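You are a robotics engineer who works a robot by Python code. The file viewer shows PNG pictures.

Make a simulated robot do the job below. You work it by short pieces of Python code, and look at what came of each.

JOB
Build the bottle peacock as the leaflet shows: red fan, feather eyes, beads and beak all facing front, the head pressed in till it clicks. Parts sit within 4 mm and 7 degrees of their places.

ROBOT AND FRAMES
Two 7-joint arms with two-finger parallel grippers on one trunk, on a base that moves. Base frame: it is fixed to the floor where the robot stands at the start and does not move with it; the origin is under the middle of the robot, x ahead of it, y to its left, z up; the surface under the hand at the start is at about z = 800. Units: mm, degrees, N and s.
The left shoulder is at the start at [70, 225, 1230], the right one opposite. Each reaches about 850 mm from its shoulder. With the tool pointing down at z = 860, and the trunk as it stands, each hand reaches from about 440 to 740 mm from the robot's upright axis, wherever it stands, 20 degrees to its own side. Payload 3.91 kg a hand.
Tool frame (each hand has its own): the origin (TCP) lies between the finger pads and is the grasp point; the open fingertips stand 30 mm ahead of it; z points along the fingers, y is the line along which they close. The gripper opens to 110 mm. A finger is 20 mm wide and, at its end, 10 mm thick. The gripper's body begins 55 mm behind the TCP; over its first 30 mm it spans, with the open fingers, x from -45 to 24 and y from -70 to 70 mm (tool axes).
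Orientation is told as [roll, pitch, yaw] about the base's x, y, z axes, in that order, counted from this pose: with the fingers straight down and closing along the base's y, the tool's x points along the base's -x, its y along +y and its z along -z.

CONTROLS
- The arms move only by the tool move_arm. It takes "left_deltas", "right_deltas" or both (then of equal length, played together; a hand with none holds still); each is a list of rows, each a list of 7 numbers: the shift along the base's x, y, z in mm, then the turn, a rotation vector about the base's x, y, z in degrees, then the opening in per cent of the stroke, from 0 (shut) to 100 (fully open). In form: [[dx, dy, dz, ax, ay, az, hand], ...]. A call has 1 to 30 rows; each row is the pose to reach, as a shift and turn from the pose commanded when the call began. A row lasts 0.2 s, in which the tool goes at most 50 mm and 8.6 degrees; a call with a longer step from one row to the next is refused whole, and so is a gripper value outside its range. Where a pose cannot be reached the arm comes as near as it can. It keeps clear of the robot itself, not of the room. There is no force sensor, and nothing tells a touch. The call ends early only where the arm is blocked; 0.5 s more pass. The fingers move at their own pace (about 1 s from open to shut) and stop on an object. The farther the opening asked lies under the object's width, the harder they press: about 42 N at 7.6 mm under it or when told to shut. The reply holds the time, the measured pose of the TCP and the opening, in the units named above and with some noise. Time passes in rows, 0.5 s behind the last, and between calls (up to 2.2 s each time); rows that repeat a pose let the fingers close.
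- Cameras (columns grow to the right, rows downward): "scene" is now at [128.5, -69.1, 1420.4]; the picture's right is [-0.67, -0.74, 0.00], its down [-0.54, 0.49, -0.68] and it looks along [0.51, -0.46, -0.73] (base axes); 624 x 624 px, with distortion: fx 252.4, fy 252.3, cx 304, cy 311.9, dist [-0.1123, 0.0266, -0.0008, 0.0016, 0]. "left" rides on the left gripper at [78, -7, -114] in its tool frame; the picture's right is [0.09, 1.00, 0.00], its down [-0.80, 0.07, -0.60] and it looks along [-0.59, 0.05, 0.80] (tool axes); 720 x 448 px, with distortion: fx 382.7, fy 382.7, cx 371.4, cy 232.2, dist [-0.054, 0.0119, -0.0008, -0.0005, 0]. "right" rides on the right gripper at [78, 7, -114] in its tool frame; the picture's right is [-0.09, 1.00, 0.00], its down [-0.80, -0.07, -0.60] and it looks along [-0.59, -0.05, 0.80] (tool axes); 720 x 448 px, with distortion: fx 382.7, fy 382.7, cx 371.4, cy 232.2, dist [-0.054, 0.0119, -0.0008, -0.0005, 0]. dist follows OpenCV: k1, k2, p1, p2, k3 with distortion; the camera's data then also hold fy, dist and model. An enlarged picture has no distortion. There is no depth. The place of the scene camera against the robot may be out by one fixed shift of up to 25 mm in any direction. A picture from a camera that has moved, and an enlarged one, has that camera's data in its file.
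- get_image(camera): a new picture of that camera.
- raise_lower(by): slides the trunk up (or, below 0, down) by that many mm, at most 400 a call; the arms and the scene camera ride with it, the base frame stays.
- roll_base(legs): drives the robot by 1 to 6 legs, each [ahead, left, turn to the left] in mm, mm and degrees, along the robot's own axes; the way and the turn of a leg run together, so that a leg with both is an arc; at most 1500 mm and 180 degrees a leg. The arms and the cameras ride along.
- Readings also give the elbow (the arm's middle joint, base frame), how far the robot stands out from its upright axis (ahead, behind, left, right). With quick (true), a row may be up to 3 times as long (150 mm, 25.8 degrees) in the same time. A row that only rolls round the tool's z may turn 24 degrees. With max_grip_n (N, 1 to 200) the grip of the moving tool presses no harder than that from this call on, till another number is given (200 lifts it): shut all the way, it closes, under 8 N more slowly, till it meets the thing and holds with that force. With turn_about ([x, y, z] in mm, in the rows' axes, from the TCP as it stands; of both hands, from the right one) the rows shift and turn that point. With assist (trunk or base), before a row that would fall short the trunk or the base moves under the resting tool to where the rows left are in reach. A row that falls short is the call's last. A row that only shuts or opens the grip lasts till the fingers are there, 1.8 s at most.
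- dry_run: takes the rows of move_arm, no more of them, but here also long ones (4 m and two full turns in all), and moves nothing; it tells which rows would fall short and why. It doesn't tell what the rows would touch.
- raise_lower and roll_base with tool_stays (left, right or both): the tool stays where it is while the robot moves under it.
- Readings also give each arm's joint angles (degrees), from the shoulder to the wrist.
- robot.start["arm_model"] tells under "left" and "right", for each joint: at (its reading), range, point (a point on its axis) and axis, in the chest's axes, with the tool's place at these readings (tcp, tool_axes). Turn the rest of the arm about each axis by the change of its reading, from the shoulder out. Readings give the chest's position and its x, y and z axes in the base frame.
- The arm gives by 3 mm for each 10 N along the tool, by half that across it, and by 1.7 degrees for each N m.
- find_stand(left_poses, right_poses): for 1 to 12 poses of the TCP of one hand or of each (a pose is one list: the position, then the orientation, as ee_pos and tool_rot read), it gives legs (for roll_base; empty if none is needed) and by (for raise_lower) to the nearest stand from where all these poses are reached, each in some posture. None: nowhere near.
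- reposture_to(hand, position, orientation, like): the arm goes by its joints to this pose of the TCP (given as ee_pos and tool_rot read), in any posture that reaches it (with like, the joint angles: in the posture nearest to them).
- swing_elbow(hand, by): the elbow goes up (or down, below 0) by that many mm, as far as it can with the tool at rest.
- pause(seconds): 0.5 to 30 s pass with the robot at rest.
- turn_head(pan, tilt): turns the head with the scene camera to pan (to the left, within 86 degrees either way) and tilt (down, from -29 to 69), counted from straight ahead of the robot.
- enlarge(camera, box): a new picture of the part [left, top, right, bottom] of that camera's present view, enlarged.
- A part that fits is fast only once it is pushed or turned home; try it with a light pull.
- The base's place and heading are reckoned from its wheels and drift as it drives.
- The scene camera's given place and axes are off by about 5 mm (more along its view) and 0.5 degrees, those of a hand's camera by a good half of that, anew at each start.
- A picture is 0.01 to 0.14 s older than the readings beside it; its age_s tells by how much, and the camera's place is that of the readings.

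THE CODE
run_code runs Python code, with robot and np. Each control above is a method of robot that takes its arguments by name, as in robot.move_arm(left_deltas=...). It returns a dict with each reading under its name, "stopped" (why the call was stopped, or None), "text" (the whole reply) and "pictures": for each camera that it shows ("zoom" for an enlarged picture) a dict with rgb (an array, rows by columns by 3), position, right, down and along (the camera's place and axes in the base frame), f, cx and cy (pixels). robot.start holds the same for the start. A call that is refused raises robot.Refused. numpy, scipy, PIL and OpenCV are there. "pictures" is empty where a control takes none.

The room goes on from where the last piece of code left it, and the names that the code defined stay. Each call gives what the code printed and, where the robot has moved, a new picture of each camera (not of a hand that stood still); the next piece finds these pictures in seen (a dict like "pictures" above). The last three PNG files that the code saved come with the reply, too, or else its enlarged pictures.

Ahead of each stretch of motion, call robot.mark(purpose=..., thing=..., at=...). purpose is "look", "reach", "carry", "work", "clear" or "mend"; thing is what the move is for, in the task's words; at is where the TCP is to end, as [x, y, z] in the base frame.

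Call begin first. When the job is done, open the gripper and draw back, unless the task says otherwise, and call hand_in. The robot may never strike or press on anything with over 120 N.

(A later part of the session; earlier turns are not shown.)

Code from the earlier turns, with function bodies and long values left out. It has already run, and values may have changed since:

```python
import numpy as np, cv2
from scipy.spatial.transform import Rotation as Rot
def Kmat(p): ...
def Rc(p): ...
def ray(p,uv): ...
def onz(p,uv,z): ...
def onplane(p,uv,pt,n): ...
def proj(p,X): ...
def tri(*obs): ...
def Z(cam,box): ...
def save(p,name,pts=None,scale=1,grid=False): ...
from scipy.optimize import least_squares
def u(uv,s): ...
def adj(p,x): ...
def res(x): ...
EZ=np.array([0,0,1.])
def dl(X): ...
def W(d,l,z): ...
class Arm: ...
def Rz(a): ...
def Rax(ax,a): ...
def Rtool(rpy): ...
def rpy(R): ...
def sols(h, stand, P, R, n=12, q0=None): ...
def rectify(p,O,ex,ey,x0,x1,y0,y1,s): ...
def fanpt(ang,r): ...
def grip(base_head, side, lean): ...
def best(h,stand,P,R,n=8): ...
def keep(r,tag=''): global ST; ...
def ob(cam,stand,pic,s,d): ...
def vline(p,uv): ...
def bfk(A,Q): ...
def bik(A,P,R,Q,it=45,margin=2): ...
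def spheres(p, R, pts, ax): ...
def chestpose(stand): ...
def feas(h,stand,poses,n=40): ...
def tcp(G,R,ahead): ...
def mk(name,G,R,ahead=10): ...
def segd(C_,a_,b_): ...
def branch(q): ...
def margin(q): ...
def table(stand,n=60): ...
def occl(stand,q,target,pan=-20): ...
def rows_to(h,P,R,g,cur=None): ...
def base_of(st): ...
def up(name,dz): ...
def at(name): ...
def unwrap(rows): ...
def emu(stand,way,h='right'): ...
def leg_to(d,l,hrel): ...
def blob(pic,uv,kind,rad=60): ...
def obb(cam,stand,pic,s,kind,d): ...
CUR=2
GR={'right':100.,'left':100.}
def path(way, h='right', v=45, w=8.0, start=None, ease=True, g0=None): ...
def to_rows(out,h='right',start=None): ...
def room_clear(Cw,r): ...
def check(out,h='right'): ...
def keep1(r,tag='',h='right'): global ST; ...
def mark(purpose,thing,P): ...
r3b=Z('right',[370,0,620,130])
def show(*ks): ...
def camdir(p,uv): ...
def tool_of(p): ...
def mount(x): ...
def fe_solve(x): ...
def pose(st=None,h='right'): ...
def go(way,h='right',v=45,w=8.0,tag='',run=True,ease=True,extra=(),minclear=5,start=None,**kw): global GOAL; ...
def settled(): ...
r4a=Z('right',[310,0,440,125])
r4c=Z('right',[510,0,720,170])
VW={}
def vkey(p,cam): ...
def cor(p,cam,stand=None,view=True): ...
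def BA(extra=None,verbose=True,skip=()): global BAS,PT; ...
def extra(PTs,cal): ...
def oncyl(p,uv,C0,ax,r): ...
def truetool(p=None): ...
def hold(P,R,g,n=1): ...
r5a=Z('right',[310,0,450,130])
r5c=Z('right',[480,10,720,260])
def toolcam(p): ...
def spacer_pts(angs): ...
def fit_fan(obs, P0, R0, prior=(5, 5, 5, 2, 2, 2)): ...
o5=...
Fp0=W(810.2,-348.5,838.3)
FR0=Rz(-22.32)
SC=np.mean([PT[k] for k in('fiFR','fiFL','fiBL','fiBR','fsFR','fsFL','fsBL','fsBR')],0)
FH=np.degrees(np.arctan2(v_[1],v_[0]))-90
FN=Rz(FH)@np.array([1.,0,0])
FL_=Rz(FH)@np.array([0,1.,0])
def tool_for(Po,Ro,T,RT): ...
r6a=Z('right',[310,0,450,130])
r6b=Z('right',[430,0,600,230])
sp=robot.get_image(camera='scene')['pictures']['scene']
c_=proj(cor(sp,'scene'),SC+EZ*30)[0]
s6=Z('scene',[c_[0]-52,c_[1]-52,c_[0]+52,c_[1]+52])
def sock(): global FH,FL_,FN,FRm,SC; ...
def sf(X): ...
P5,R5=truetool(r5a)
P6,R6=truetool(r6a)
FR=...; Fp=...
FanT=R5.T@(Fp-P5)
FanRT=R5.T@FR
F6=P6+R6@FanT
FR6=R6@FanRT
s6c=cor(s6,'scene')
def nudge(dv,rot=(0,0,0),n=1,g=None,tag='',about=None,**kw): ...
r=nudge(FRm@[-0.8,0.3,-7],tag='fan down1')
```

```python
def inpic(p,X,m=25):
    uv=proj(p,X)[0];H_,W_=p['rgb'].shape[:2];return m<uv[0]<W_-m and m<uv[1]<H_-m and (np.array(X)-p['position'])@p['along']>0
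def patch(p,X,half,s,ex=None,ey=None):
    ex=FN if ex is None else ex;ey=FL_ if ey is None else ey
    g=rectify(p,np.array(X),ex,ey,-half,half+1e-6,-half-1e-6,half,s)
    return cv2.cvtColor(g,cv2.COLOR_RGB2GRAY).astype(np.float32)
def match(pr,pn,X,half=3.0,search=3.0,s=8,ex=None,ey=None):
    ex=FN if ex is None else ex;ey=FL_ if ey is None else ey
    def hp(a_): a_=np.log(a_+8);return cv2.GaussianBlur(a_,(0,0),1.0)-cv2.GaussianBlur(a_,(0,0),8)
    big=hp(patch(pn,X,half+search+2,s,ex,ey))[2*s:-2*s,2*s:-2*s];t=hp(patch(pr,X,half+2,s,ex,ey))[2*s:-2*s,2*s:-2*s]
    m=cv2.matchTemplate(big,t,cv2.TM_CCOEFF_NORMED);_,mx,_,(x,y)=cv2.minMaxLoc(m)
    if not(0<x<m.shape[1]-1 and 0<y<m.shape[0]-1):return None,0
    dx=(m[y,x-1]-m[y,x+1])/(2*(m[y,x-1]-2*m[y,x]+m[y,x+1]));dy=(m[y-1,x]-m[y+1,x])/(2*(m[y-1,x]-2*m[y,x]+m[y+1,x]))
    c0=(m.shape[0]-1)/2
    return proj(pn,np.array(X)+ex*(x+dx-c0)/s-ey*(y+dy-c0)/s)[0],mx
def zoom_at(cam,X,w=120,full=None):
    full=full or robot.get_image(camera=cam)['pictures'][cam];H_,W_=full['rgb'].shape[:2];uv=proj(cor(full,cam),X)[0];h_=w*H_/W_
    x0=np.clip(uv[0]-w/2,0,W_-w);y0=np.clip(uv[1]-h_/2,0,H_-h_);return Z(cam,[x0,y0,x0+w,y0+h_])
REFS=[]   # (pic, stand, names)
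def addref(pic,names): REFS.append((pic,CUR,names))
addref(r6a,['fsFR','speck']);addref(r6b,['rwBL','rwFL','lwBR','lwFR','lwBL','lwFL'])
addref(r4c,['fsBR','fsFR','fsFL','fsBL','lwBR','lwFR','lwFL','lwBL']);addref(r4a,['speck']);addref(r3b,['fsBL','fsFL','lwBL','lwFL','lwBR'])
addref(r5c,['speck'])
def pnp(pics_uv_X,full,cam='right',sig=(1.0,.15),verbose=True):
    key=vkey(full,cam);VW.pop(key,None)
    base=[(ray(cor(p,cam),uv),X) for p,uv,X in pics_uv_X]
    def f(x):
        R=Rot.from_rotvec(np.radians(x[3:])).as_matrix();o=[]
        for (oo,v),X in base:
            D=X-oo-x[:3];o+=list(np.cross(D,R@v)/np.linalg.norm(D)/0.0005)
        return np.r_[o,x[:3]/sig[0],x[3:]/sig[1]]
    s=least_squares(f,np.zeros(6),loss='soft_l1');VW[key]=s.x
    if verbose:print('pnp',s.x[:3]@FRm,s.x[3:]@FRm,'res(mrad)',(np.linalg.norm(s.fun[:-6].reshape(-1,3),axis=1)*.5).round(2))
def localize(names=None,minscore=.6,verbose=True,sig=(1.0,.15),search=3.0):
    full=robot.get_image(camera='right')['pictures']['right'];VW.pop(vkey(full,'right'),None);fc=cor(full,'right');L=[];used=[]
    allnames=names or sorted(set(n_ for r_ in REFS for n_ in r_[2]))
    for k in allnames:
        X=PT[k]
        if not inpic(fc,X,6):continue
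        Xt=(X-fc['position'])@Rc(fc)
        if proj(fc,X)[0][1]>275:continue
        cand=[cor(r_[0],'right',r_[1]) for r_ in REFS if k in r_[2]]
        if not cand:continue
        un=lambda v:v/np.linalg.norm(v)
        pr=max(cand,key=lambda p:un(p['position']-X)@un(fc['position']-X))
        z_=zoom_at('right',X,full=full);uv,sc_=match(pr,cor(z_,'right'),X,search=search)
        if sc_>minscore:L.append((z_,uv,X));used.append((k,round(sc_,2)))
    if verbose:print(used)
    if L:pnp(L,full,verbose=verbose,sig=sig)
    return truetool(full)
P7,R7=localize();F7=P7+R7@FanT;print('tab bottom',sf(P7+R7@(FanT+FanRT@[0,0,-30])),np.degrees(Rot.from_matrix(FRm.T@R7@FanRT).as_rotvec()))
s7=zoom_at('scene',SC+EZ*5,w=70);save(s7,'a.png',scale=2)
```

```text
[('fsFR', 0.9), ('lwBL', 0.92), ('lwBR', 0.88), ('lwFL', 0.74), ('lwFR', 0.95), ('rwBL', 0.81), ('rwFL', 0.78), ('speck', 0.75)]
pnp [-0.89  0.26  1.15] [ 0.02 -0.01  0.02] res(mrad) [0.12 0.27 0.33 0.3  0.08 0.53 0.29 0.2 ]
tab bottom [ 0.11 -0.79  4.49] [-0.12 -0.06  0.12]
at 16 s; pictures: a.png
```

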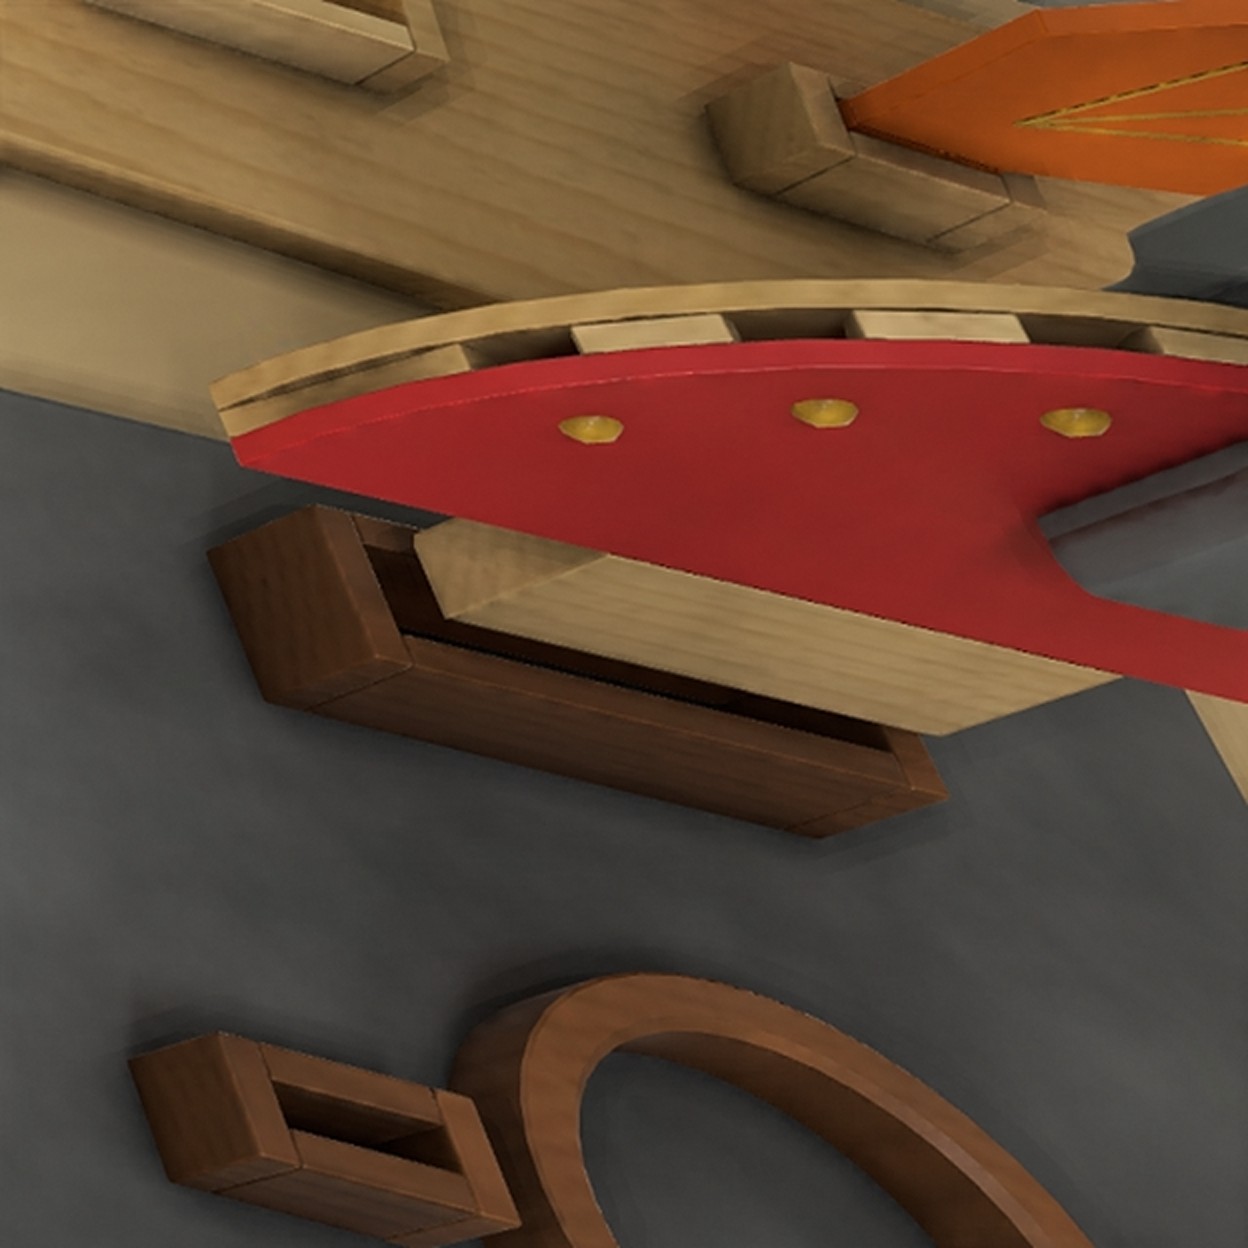

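```python
s7c=cor(s7,'scene')
for n_,uv,off in [('tabFL',(447,616),-6),('tabFR',(945,736),-6),('tabBL',(414,538),6)]:
    print(n_,sf(onplane(s7c,u(uv,2),F7+FN*off,FN)))
for n_,uv in [('fiFL',(401,631)),('fiFR',(889,750)),('fiBL',(362,543)),('fsFR',(949,797)),('fsBL',(318,505))]:
    print(n_,sf(onz(s7c,u(uv,2),SC[2])),sf(PT[n_]))
```

```text
tabFL [-5.92 29.89  8.  ]
tabFR [ -5.92 -30.82   8.27]
tabBL [ 6.08 28.6   6.62]
fiFL [-5.65 30.1   0.  ] [-6.51 30.31  0.11]
fiFR [ -5.63 -30.45   0.  ] [ -6.51 -30.24   0.02]
fiBL [ 7.02 30.4   0.  ] [ 6.55 30.47 -0.05]
fsFR [-10.63 -35.49   0.  ] [-11.09 -35.27  -0.06]
fsBL [11.54 34.46  0.  ] [11.07 35.13 -0.02]
at 16 s; pictures: none, as the robot has not moved
```

```python
r=nudge(FRm@[-0.1,0.9,-5],tag='fan down2')
P7,R7=localize();print('tab bottom',sf(P7+R7@(FanT+FanRT@[0,0,-28.5])),np.degrees(Rot.from_matrix(FRm.T@R7@FanRT).as_rotvec()))
s7=zoom_at('scene',SC+EZ*5,w=60);save(s7,'a.png',scale=2)
```

```text
fan down2 stopped: None t 17.0 dl [ 681.84 -366.47  940.6 ] [0.0, 0.0, 75.1] gap 11.1 q [21.4, 129.4, -74.5, 103.0, -37.2, 26.1, 22.9] elbow [ 454. -324. 1395.] chest z 1229.7
   asked [-0.1  0.9 -5. ] [0. 0. 0.] got [-1.25 -0.39 -2.61] [ 0.07  0.03 -0.01] dq [ 0.  -0.5 -0.4 -0.1  0.3 -0.4  0.1]
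[('fsFR', 0.73), ('lwBL', 0.92), ('lwBR', 0.88), ('lwFL', 0.73), ('lwFR', 0.95), ('rwBL', 0.8), ('rwFL', 0.8), ('speck', 0.75)]
pnp [-0.18  1.21 -0.28] [-0.06  0.08  0.04] res(mrad) [0.56 0.27 0.45 0.23 0.06 0.69 0.38 0.14]
tab bottom [-0.83 -0.4   1.84] [-0.13  0.06  0.13]
at 17 s; pictures: scene, right, a.png
```

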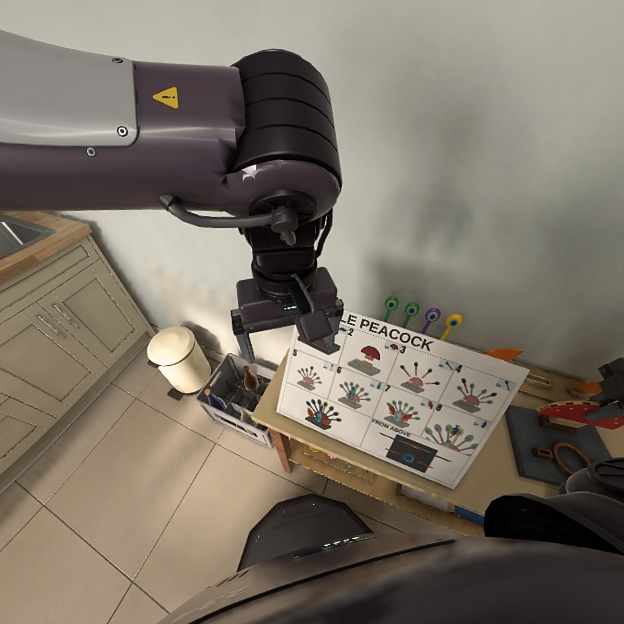

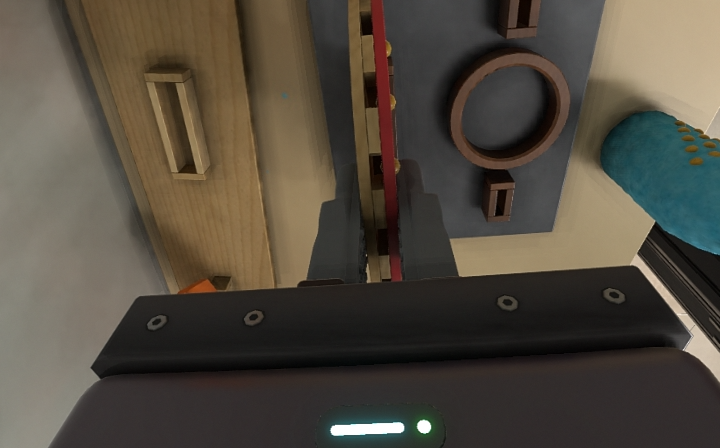

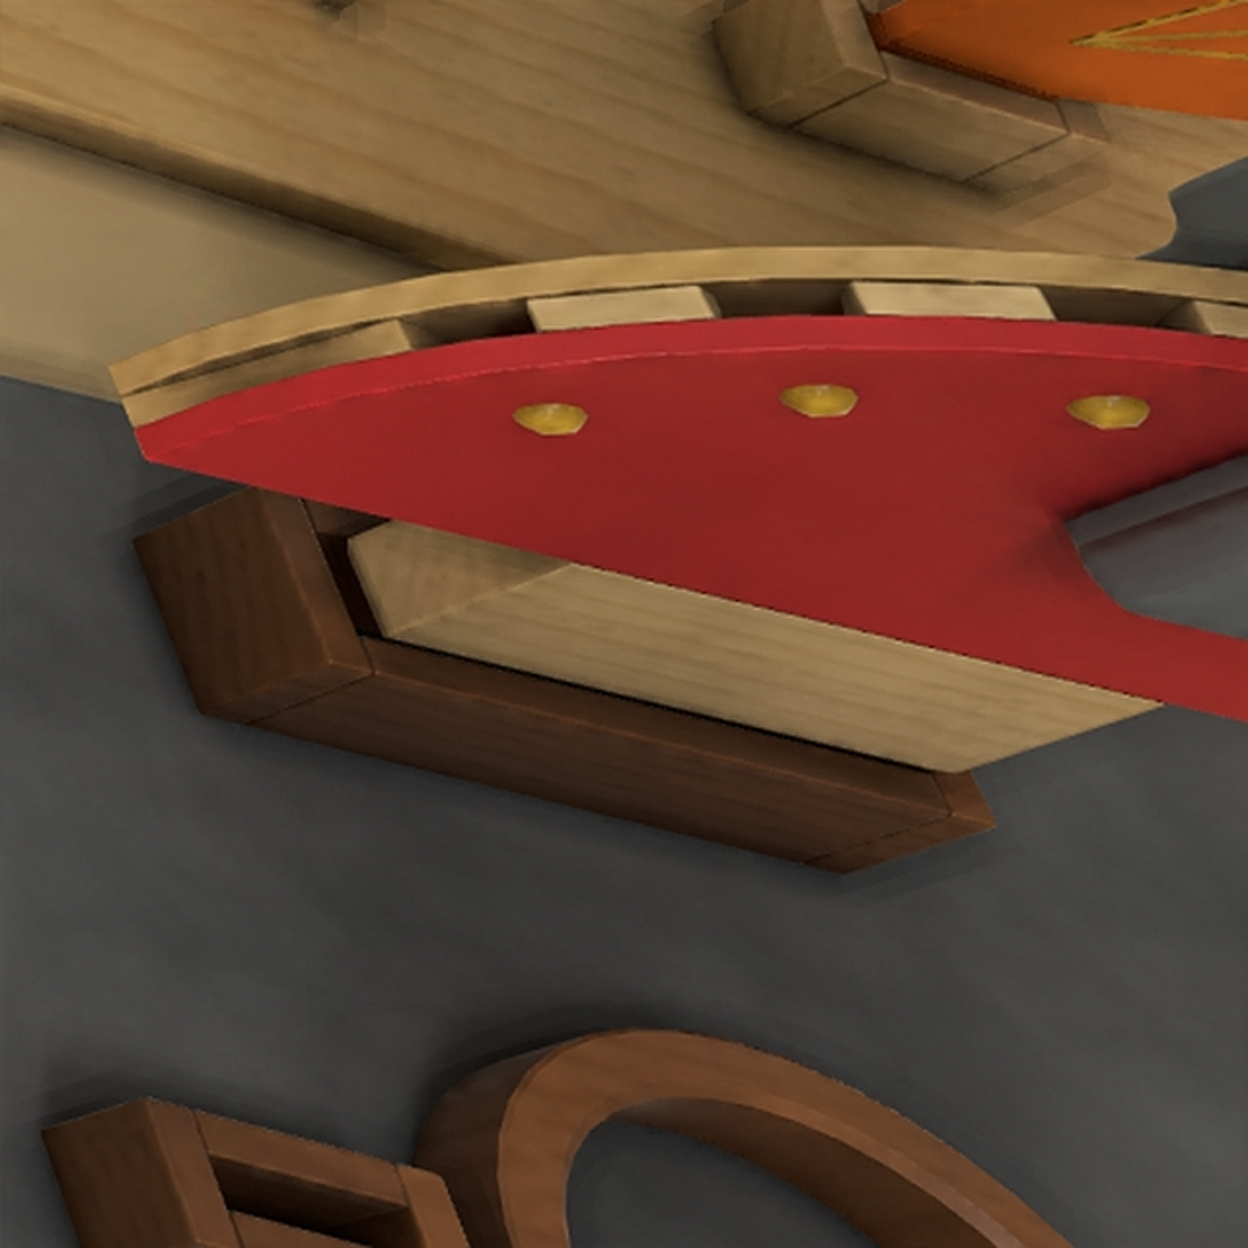

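```python
def steps(L,g=None,tag='',frame=None,about=None,**kw):
    Fm=FRm if frame is None else frame;g=GR['right'] if g is None else g
    rows=[]
    for s_ in L:
        s_=list(s_);rot=s_[3:6] if len(s_)>=6 else [0,0,0];gg=s_[6] if len(s_)==7 else g
        rows.append([*map(float,Fm@np.array(s_[:3],float)),*map(float,Fm@np.array(rot,float)),float(gg)])
    P0,R0=pose(ST);q0=np.array(ST['right_joint angles'])
    if about is not None: kw['turn_about']=[float(x) for x in about]
    r=robot.move_arm(right_deltas=rows,**kw);GR['right']=rows[-1][6];keep1(r,tag);P1,R1=pose(ST)
    print('   asked',np.array(rows[-1][:3])@Fm,np.array(rows[-1][3:6])@Fm,'read',(P1-P0)@Fm,np.degrees(Rot.from_matrix(R1@R0.T).as_rotvec())@Fm,'dq',np.array(r['right_joint angles'])-q0)
    return r
r=steps([(0.8,0.4,-0.6),(0.8,0.4,-2.5),(0.8,0.4,-5.5)],tag='fan enter')
P7,R7=localize();print('tab bottom',sf(P7+R7@(FanT+FanRT@[0,0,-28.5])),np.degrees(Rot.from_matrix(FRm.T@R7@FanRT).as_rotvec()))
s7=zoom_at('scene',SC+EZ*5,w=60);save(s7,'a.png',scale=1.5)
```

```text
fan enter stopped: None t 18.0 dl [ 683.68 -364.62  936.2 ] [0.1, 0.0, 75.1] gap 11.1 q [21.2, 128.4, -74.4, 102.4, -37.2, 25.6, 23.0] elbow [ 457. -325. 1391.] chest z 1229.6
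   asked [ 0.8  0.4 -5.5] [0. 0. 0.] read [ 2.06  1.58 -4.4 ] [ 0.   0.1 -0. ] dq [-0.2 -1.   0.1 -0.6  0.  -0.5  0.1]
[('fsFR', 0.86), ('lwBL', 0.93), ('lwBR', 0.87), ('lwFL', 0.73), ('lwFR', 0.95), ('rwBL', 0.82), ('rwFL', 0.81), ('speck', 0.74)]
pnp [-1.28  0.61  0.22] [-0.06 -0.04  0.04] res(mrad) [0.06 0.25 0.44 0.24 0.1  0.54 0.34 0.24]
tab bottom [ 0.58  0.11 -3.77] [-0.13  0.1   0.09]
at 18 s; pictures: scene, right, a.png
```

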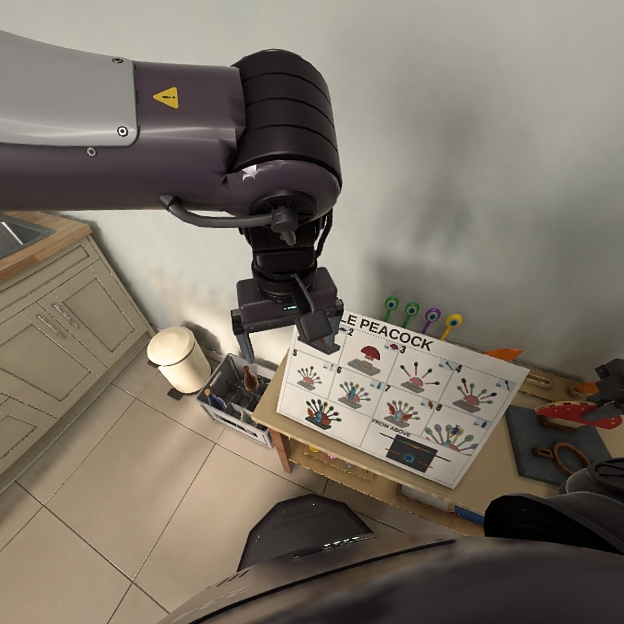

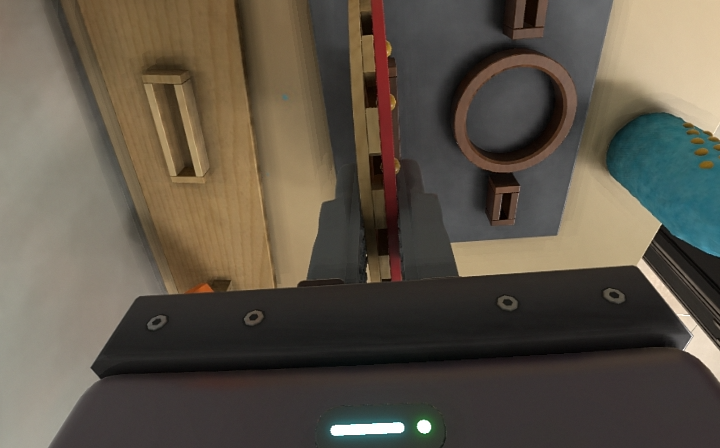

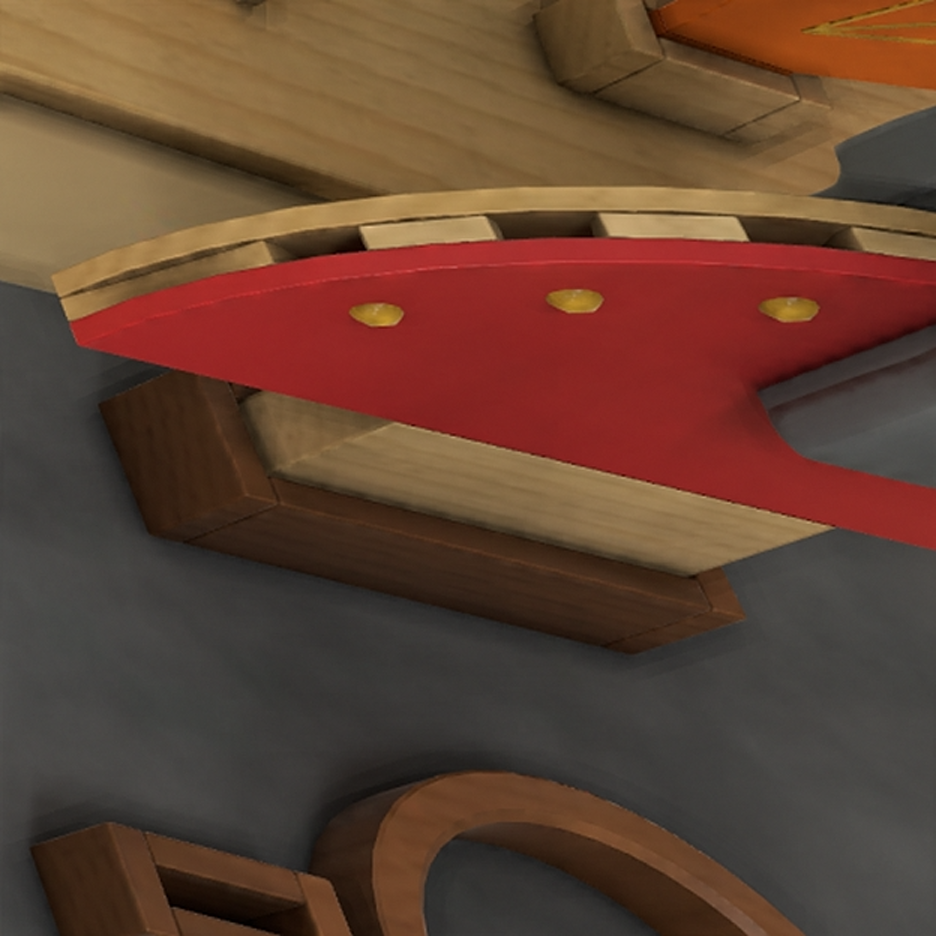

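```python
mark('work','red fan',P7-EZ*18.3)
r=steps([(-0.3,0,-7),(-0.3,0,-14),(-0.3,0,-19),(-0.3,0,-21.5)],tag='fan home')
P7,R7=localize();print('tab bottom',sf(P7+R7@(FanT+FanRT@[0,0,-28.5])),np.degrees(Rot.from_matrix(FRm.T@R7@FanRT).as_rotvec()))
s7=zoom_at('scene',SC+EZ*25,w=100);save(s7,'a.png',scale=2)
r8=Z('right',[310,0,450,130]);save(r8,'b.png',scale=2)
```

```text
fan home stopped: None t 19.0 dl [ 681.92 -364.05  918.2 ] [-0.1, 0.0, 75.1] gap 11.1 q [21.3, 125.9, -75.9, 101.4, -35.7, 23.9, 23.2] elbow [ 464. -329. 1383.] chest z 1229.7
   asked [ -0.3  -0.  -21.5] [0. 0. 0.] read [ -1.66   0.8  -18.  ] [-0.  -0.2  0. ] dq [ 0.1 -2.5 -1.5 -1.   1.5 -1.7  0.2]
[('fsFR', 0.82), ('lwBL', 0.94), ('lwBR', 0.87), ('lwFL', 0.72), ('lwFR', 0.95), ('rwBL', 0.74), ('rwFL', 0.83), ('speck', 0.75)]
pnp [-0.89  0.2   0.52] [-0.12  0.07  0.08] res(mrad) [0.26 0.28 0.45 0.33 0.24 0.44 0.29 0.25]
tab bottom [  0.5    0.02 -20.86] [-0.21 -0.07  0.03]
at 19 s; pictures: scene, right, a.png, b.png
```

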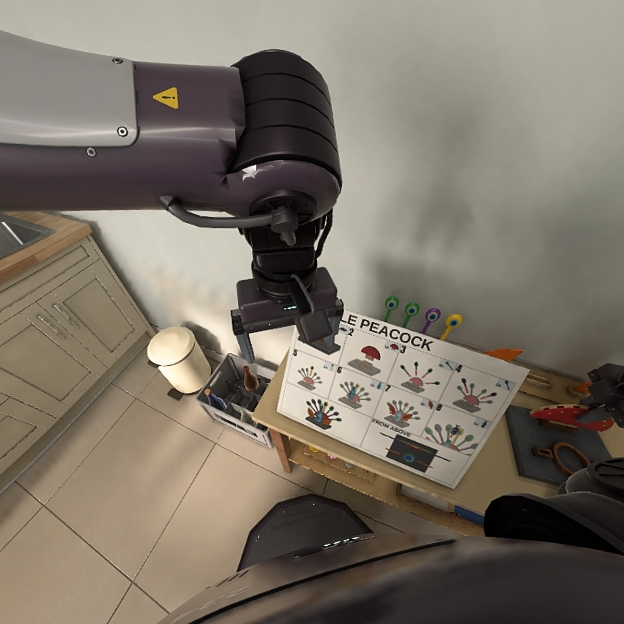

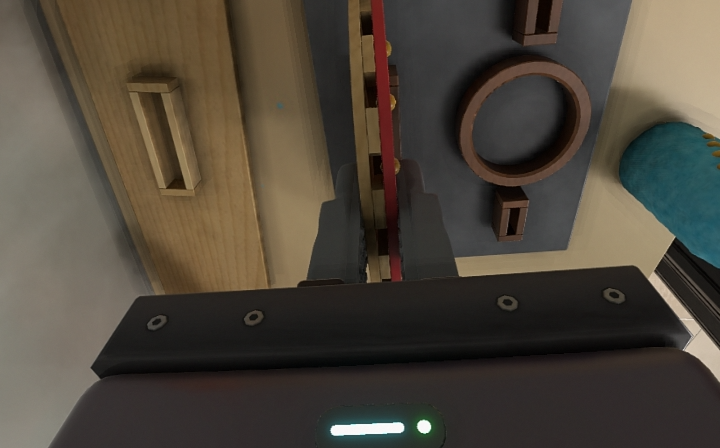

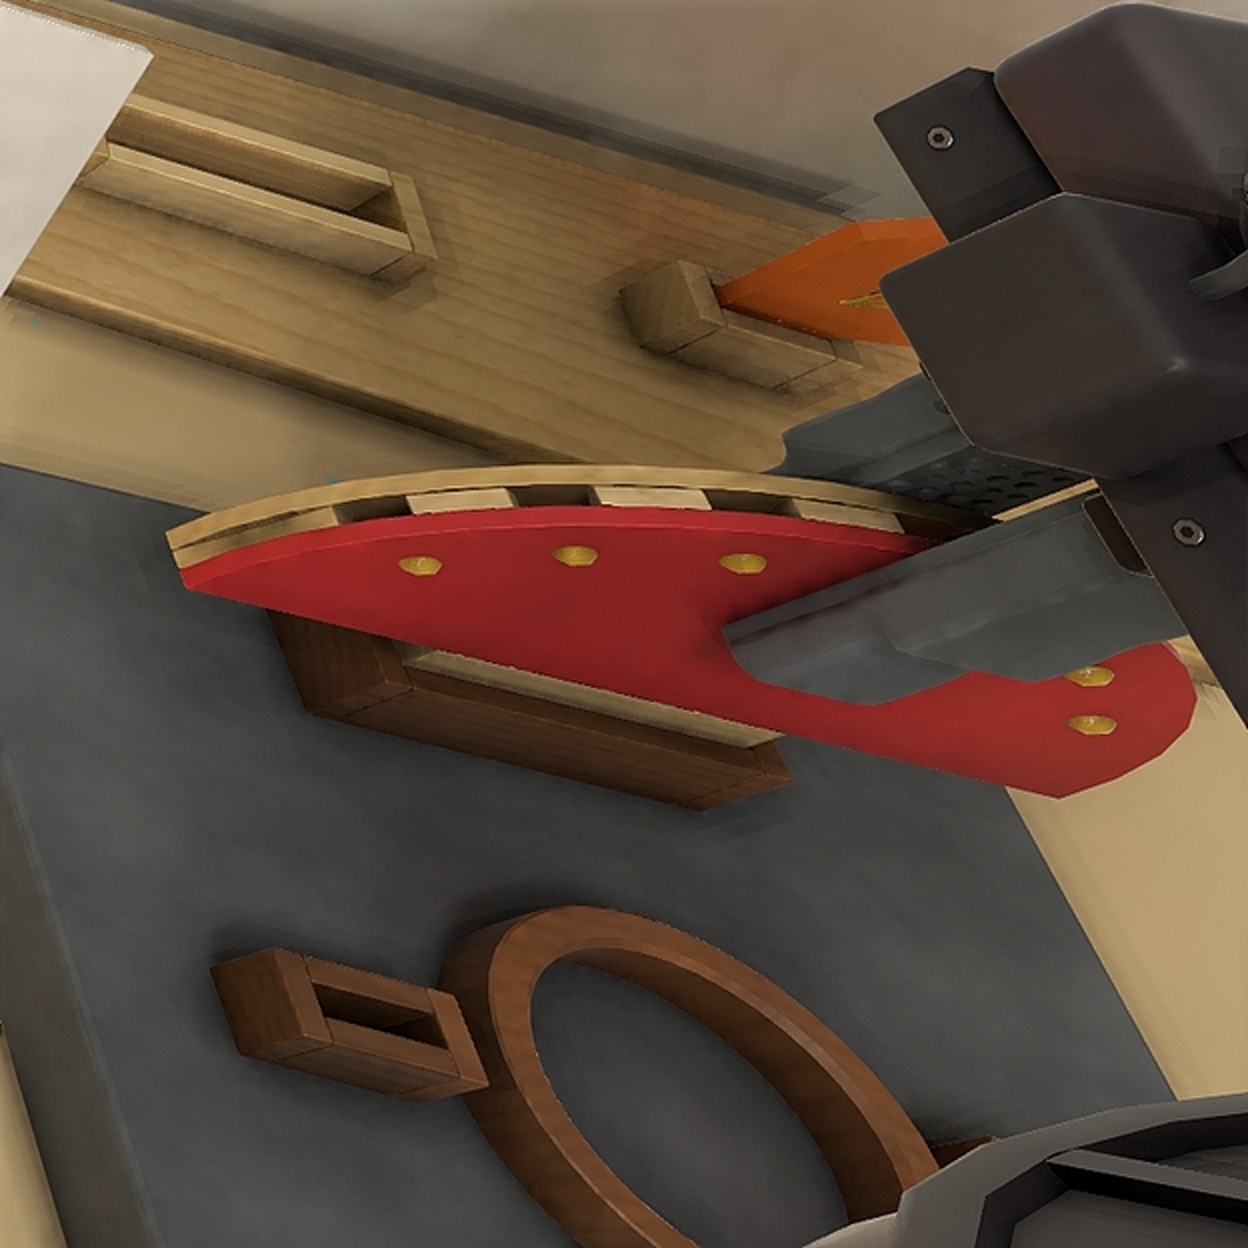

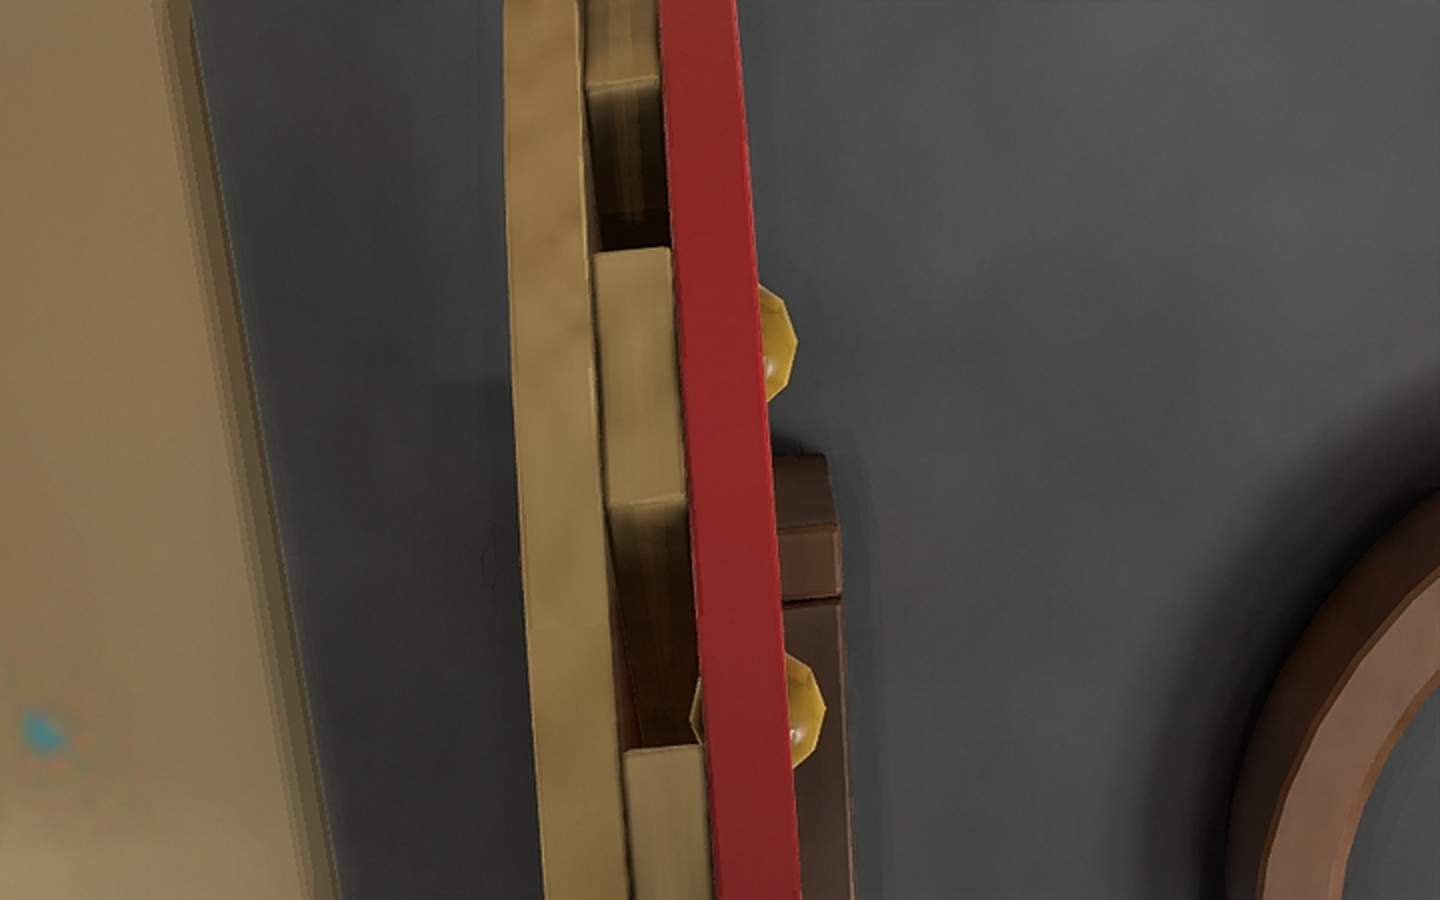

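```python
r=steps([(0,0,-3.5)],tag='fan press')
P7,R7=localize();print('tab bottom',sf(P7+R7@(FanT+FanRT@[0,0,-28.5])),np.degrees(Rot.from_matrix(FRm.T@R7@FanRT).as_rotvec()))
r8b=Z('right',[310,0,450,130])
print(cv2.phaseCorrelate(cv2.cvtColor(r8['rgb'],cv2.COLOR_RGB2GRAY)[:,255:375].astype(np.float32),cv2.cvtColor(r8b['rgb'],cv2.COLOR_RGB2GRAY)[:,255:375].astype(np.float32)))
```

```text
fan press stopped: None t 19.4 dl [ 682.06 -364.1   918.2 ] [-0.1, 0.0, 75.0] gap 11.1 q [21.2, 125.6, -75.9, 101.0, -35.7, 24.1, 23.1] elbow [ 463. -325. 1378.] chest z 1229.1
   asked [ 0.   0.  -3.5] [0. 0. 0.] read [ 0.12 -0.07  0.  ] [-0.   0.  -0.1] dq [-0.1 -0.3  0.  -0.4  0.   0.2 -0.1]
[('fsFR', 0.82), ('lwBL', 0.94), ('lwBR', 0.88), ('lwFL', 0.72), ('lwFR', 0.95), ('rwBL', 0.73), ('rwFL', 0.81), ('speck', 0.72)]
pnp [-0.83  0.04  0.38] [-0.05  0.09  0.07] res(mrad) [0.25 0.22 0.39 0.35 0.16 0.59 0.27 0.02]
tab bottom [  0.58   0.02 -20.89] [-0.13 -0.06 -0.01]
((0.00817243320505412, 0.05112775668922609), 0.962281943709762)
at 19 s; pictures: scene, 210_zoom.png, 211_zoom.png, 212_zoom.png
```

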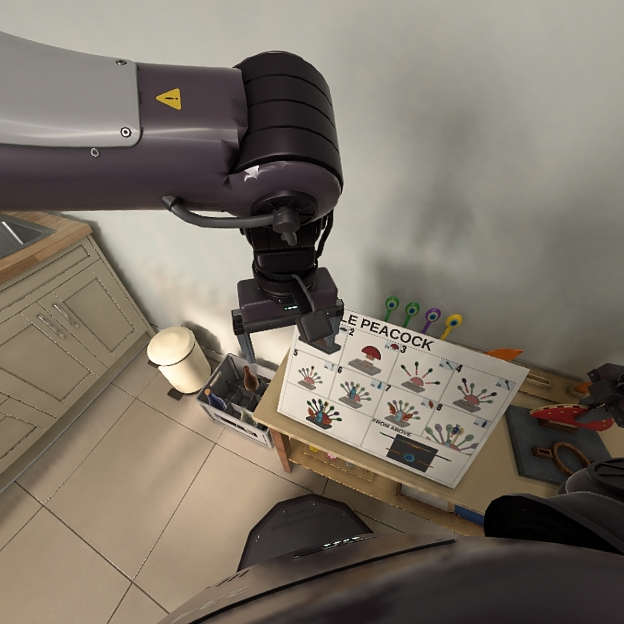

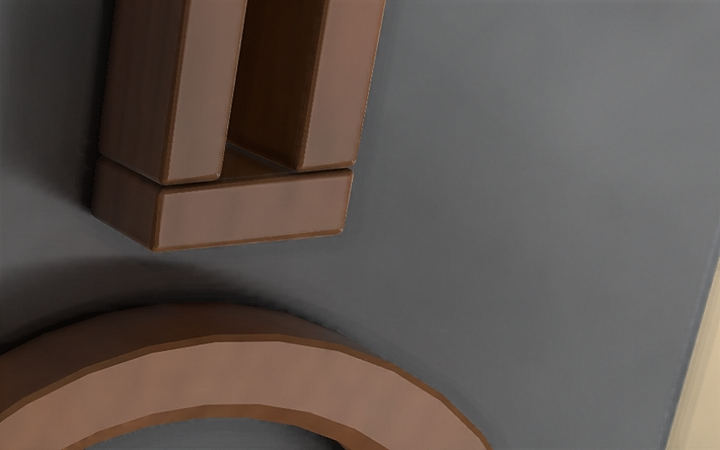

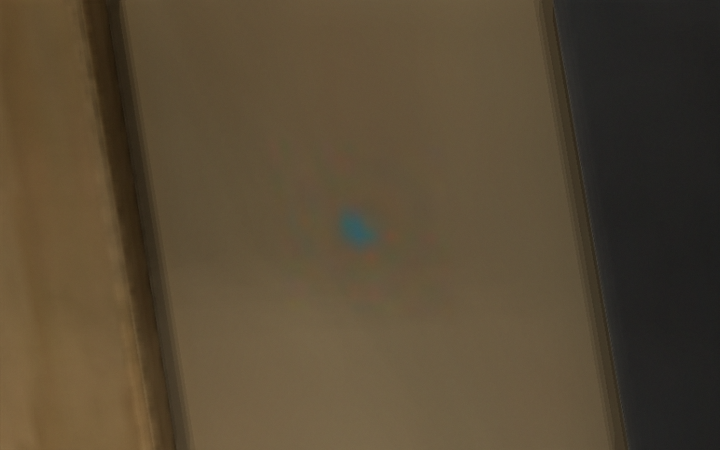

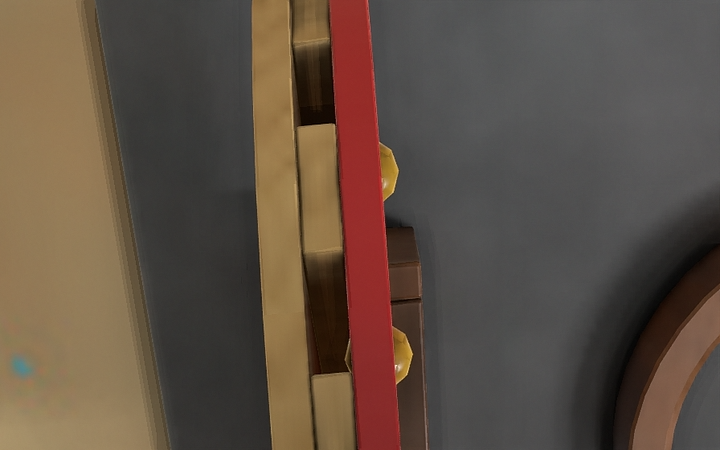

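```python
LEAF=np.array([[465,800],[619,1063],[656,800.]])
FanC=P7+R7@FanT;print(sf(FanC))
mark('clear','red fan',P7+EZ*65)
r=steps([(0,0,7,0,0,0,0),(0,0,7,0,0,0,28),(0,0,30,0,0,0,28),(0,10,62,0,0,0,28),(0,22,76,0,0,0,28)],tag='fan release')
P8,R8=localize()
r9a=Z('right',[310,0,440,110]);r9b=Z('right',[315,90,445,200]);s9=zoom_at('scene',SC+EZ*30,w=104)
save(r9a,'a.png',scale=2);save(r9b,'b.png',scale=2);save(s9,'c.png',scale=2)
```

```text
[0.56 0.09 7.61]
fan release stopped: None t 21.3 dl [ 680.78 -341.69  984.2 ] [-0.1, 0.1, 75.1] gap 30.3 q [22.1, 135.7, -68.9, 108.2, -41.6, 28.5, 25.1] elbow [ 432. -313. 1418.] chest z 1229.0
   asked [-0. 22. 76.] [0. 0. 0.] read [ 1.7  22.39 66.  ] [-0.1  0.   0.1] dq [ 0.9 10.1  7.   7.2 -5.9  4.4  2. ]
[('fsFL', 0.67), ('lwBL', 0.82), ('lwBR', 0.65), ('lwFL', 0.9), ('lwFR', 0.91), ('speck', 0.74)]
pnp [-0.41  0.11  0.55] [ 0.05  0.05 -0.03] res(mrad) [0.37 0.14 1.76 0.22 0.4  0.09]
at 21 s; pictures: scene, right, a.png, b.png, c.png
```

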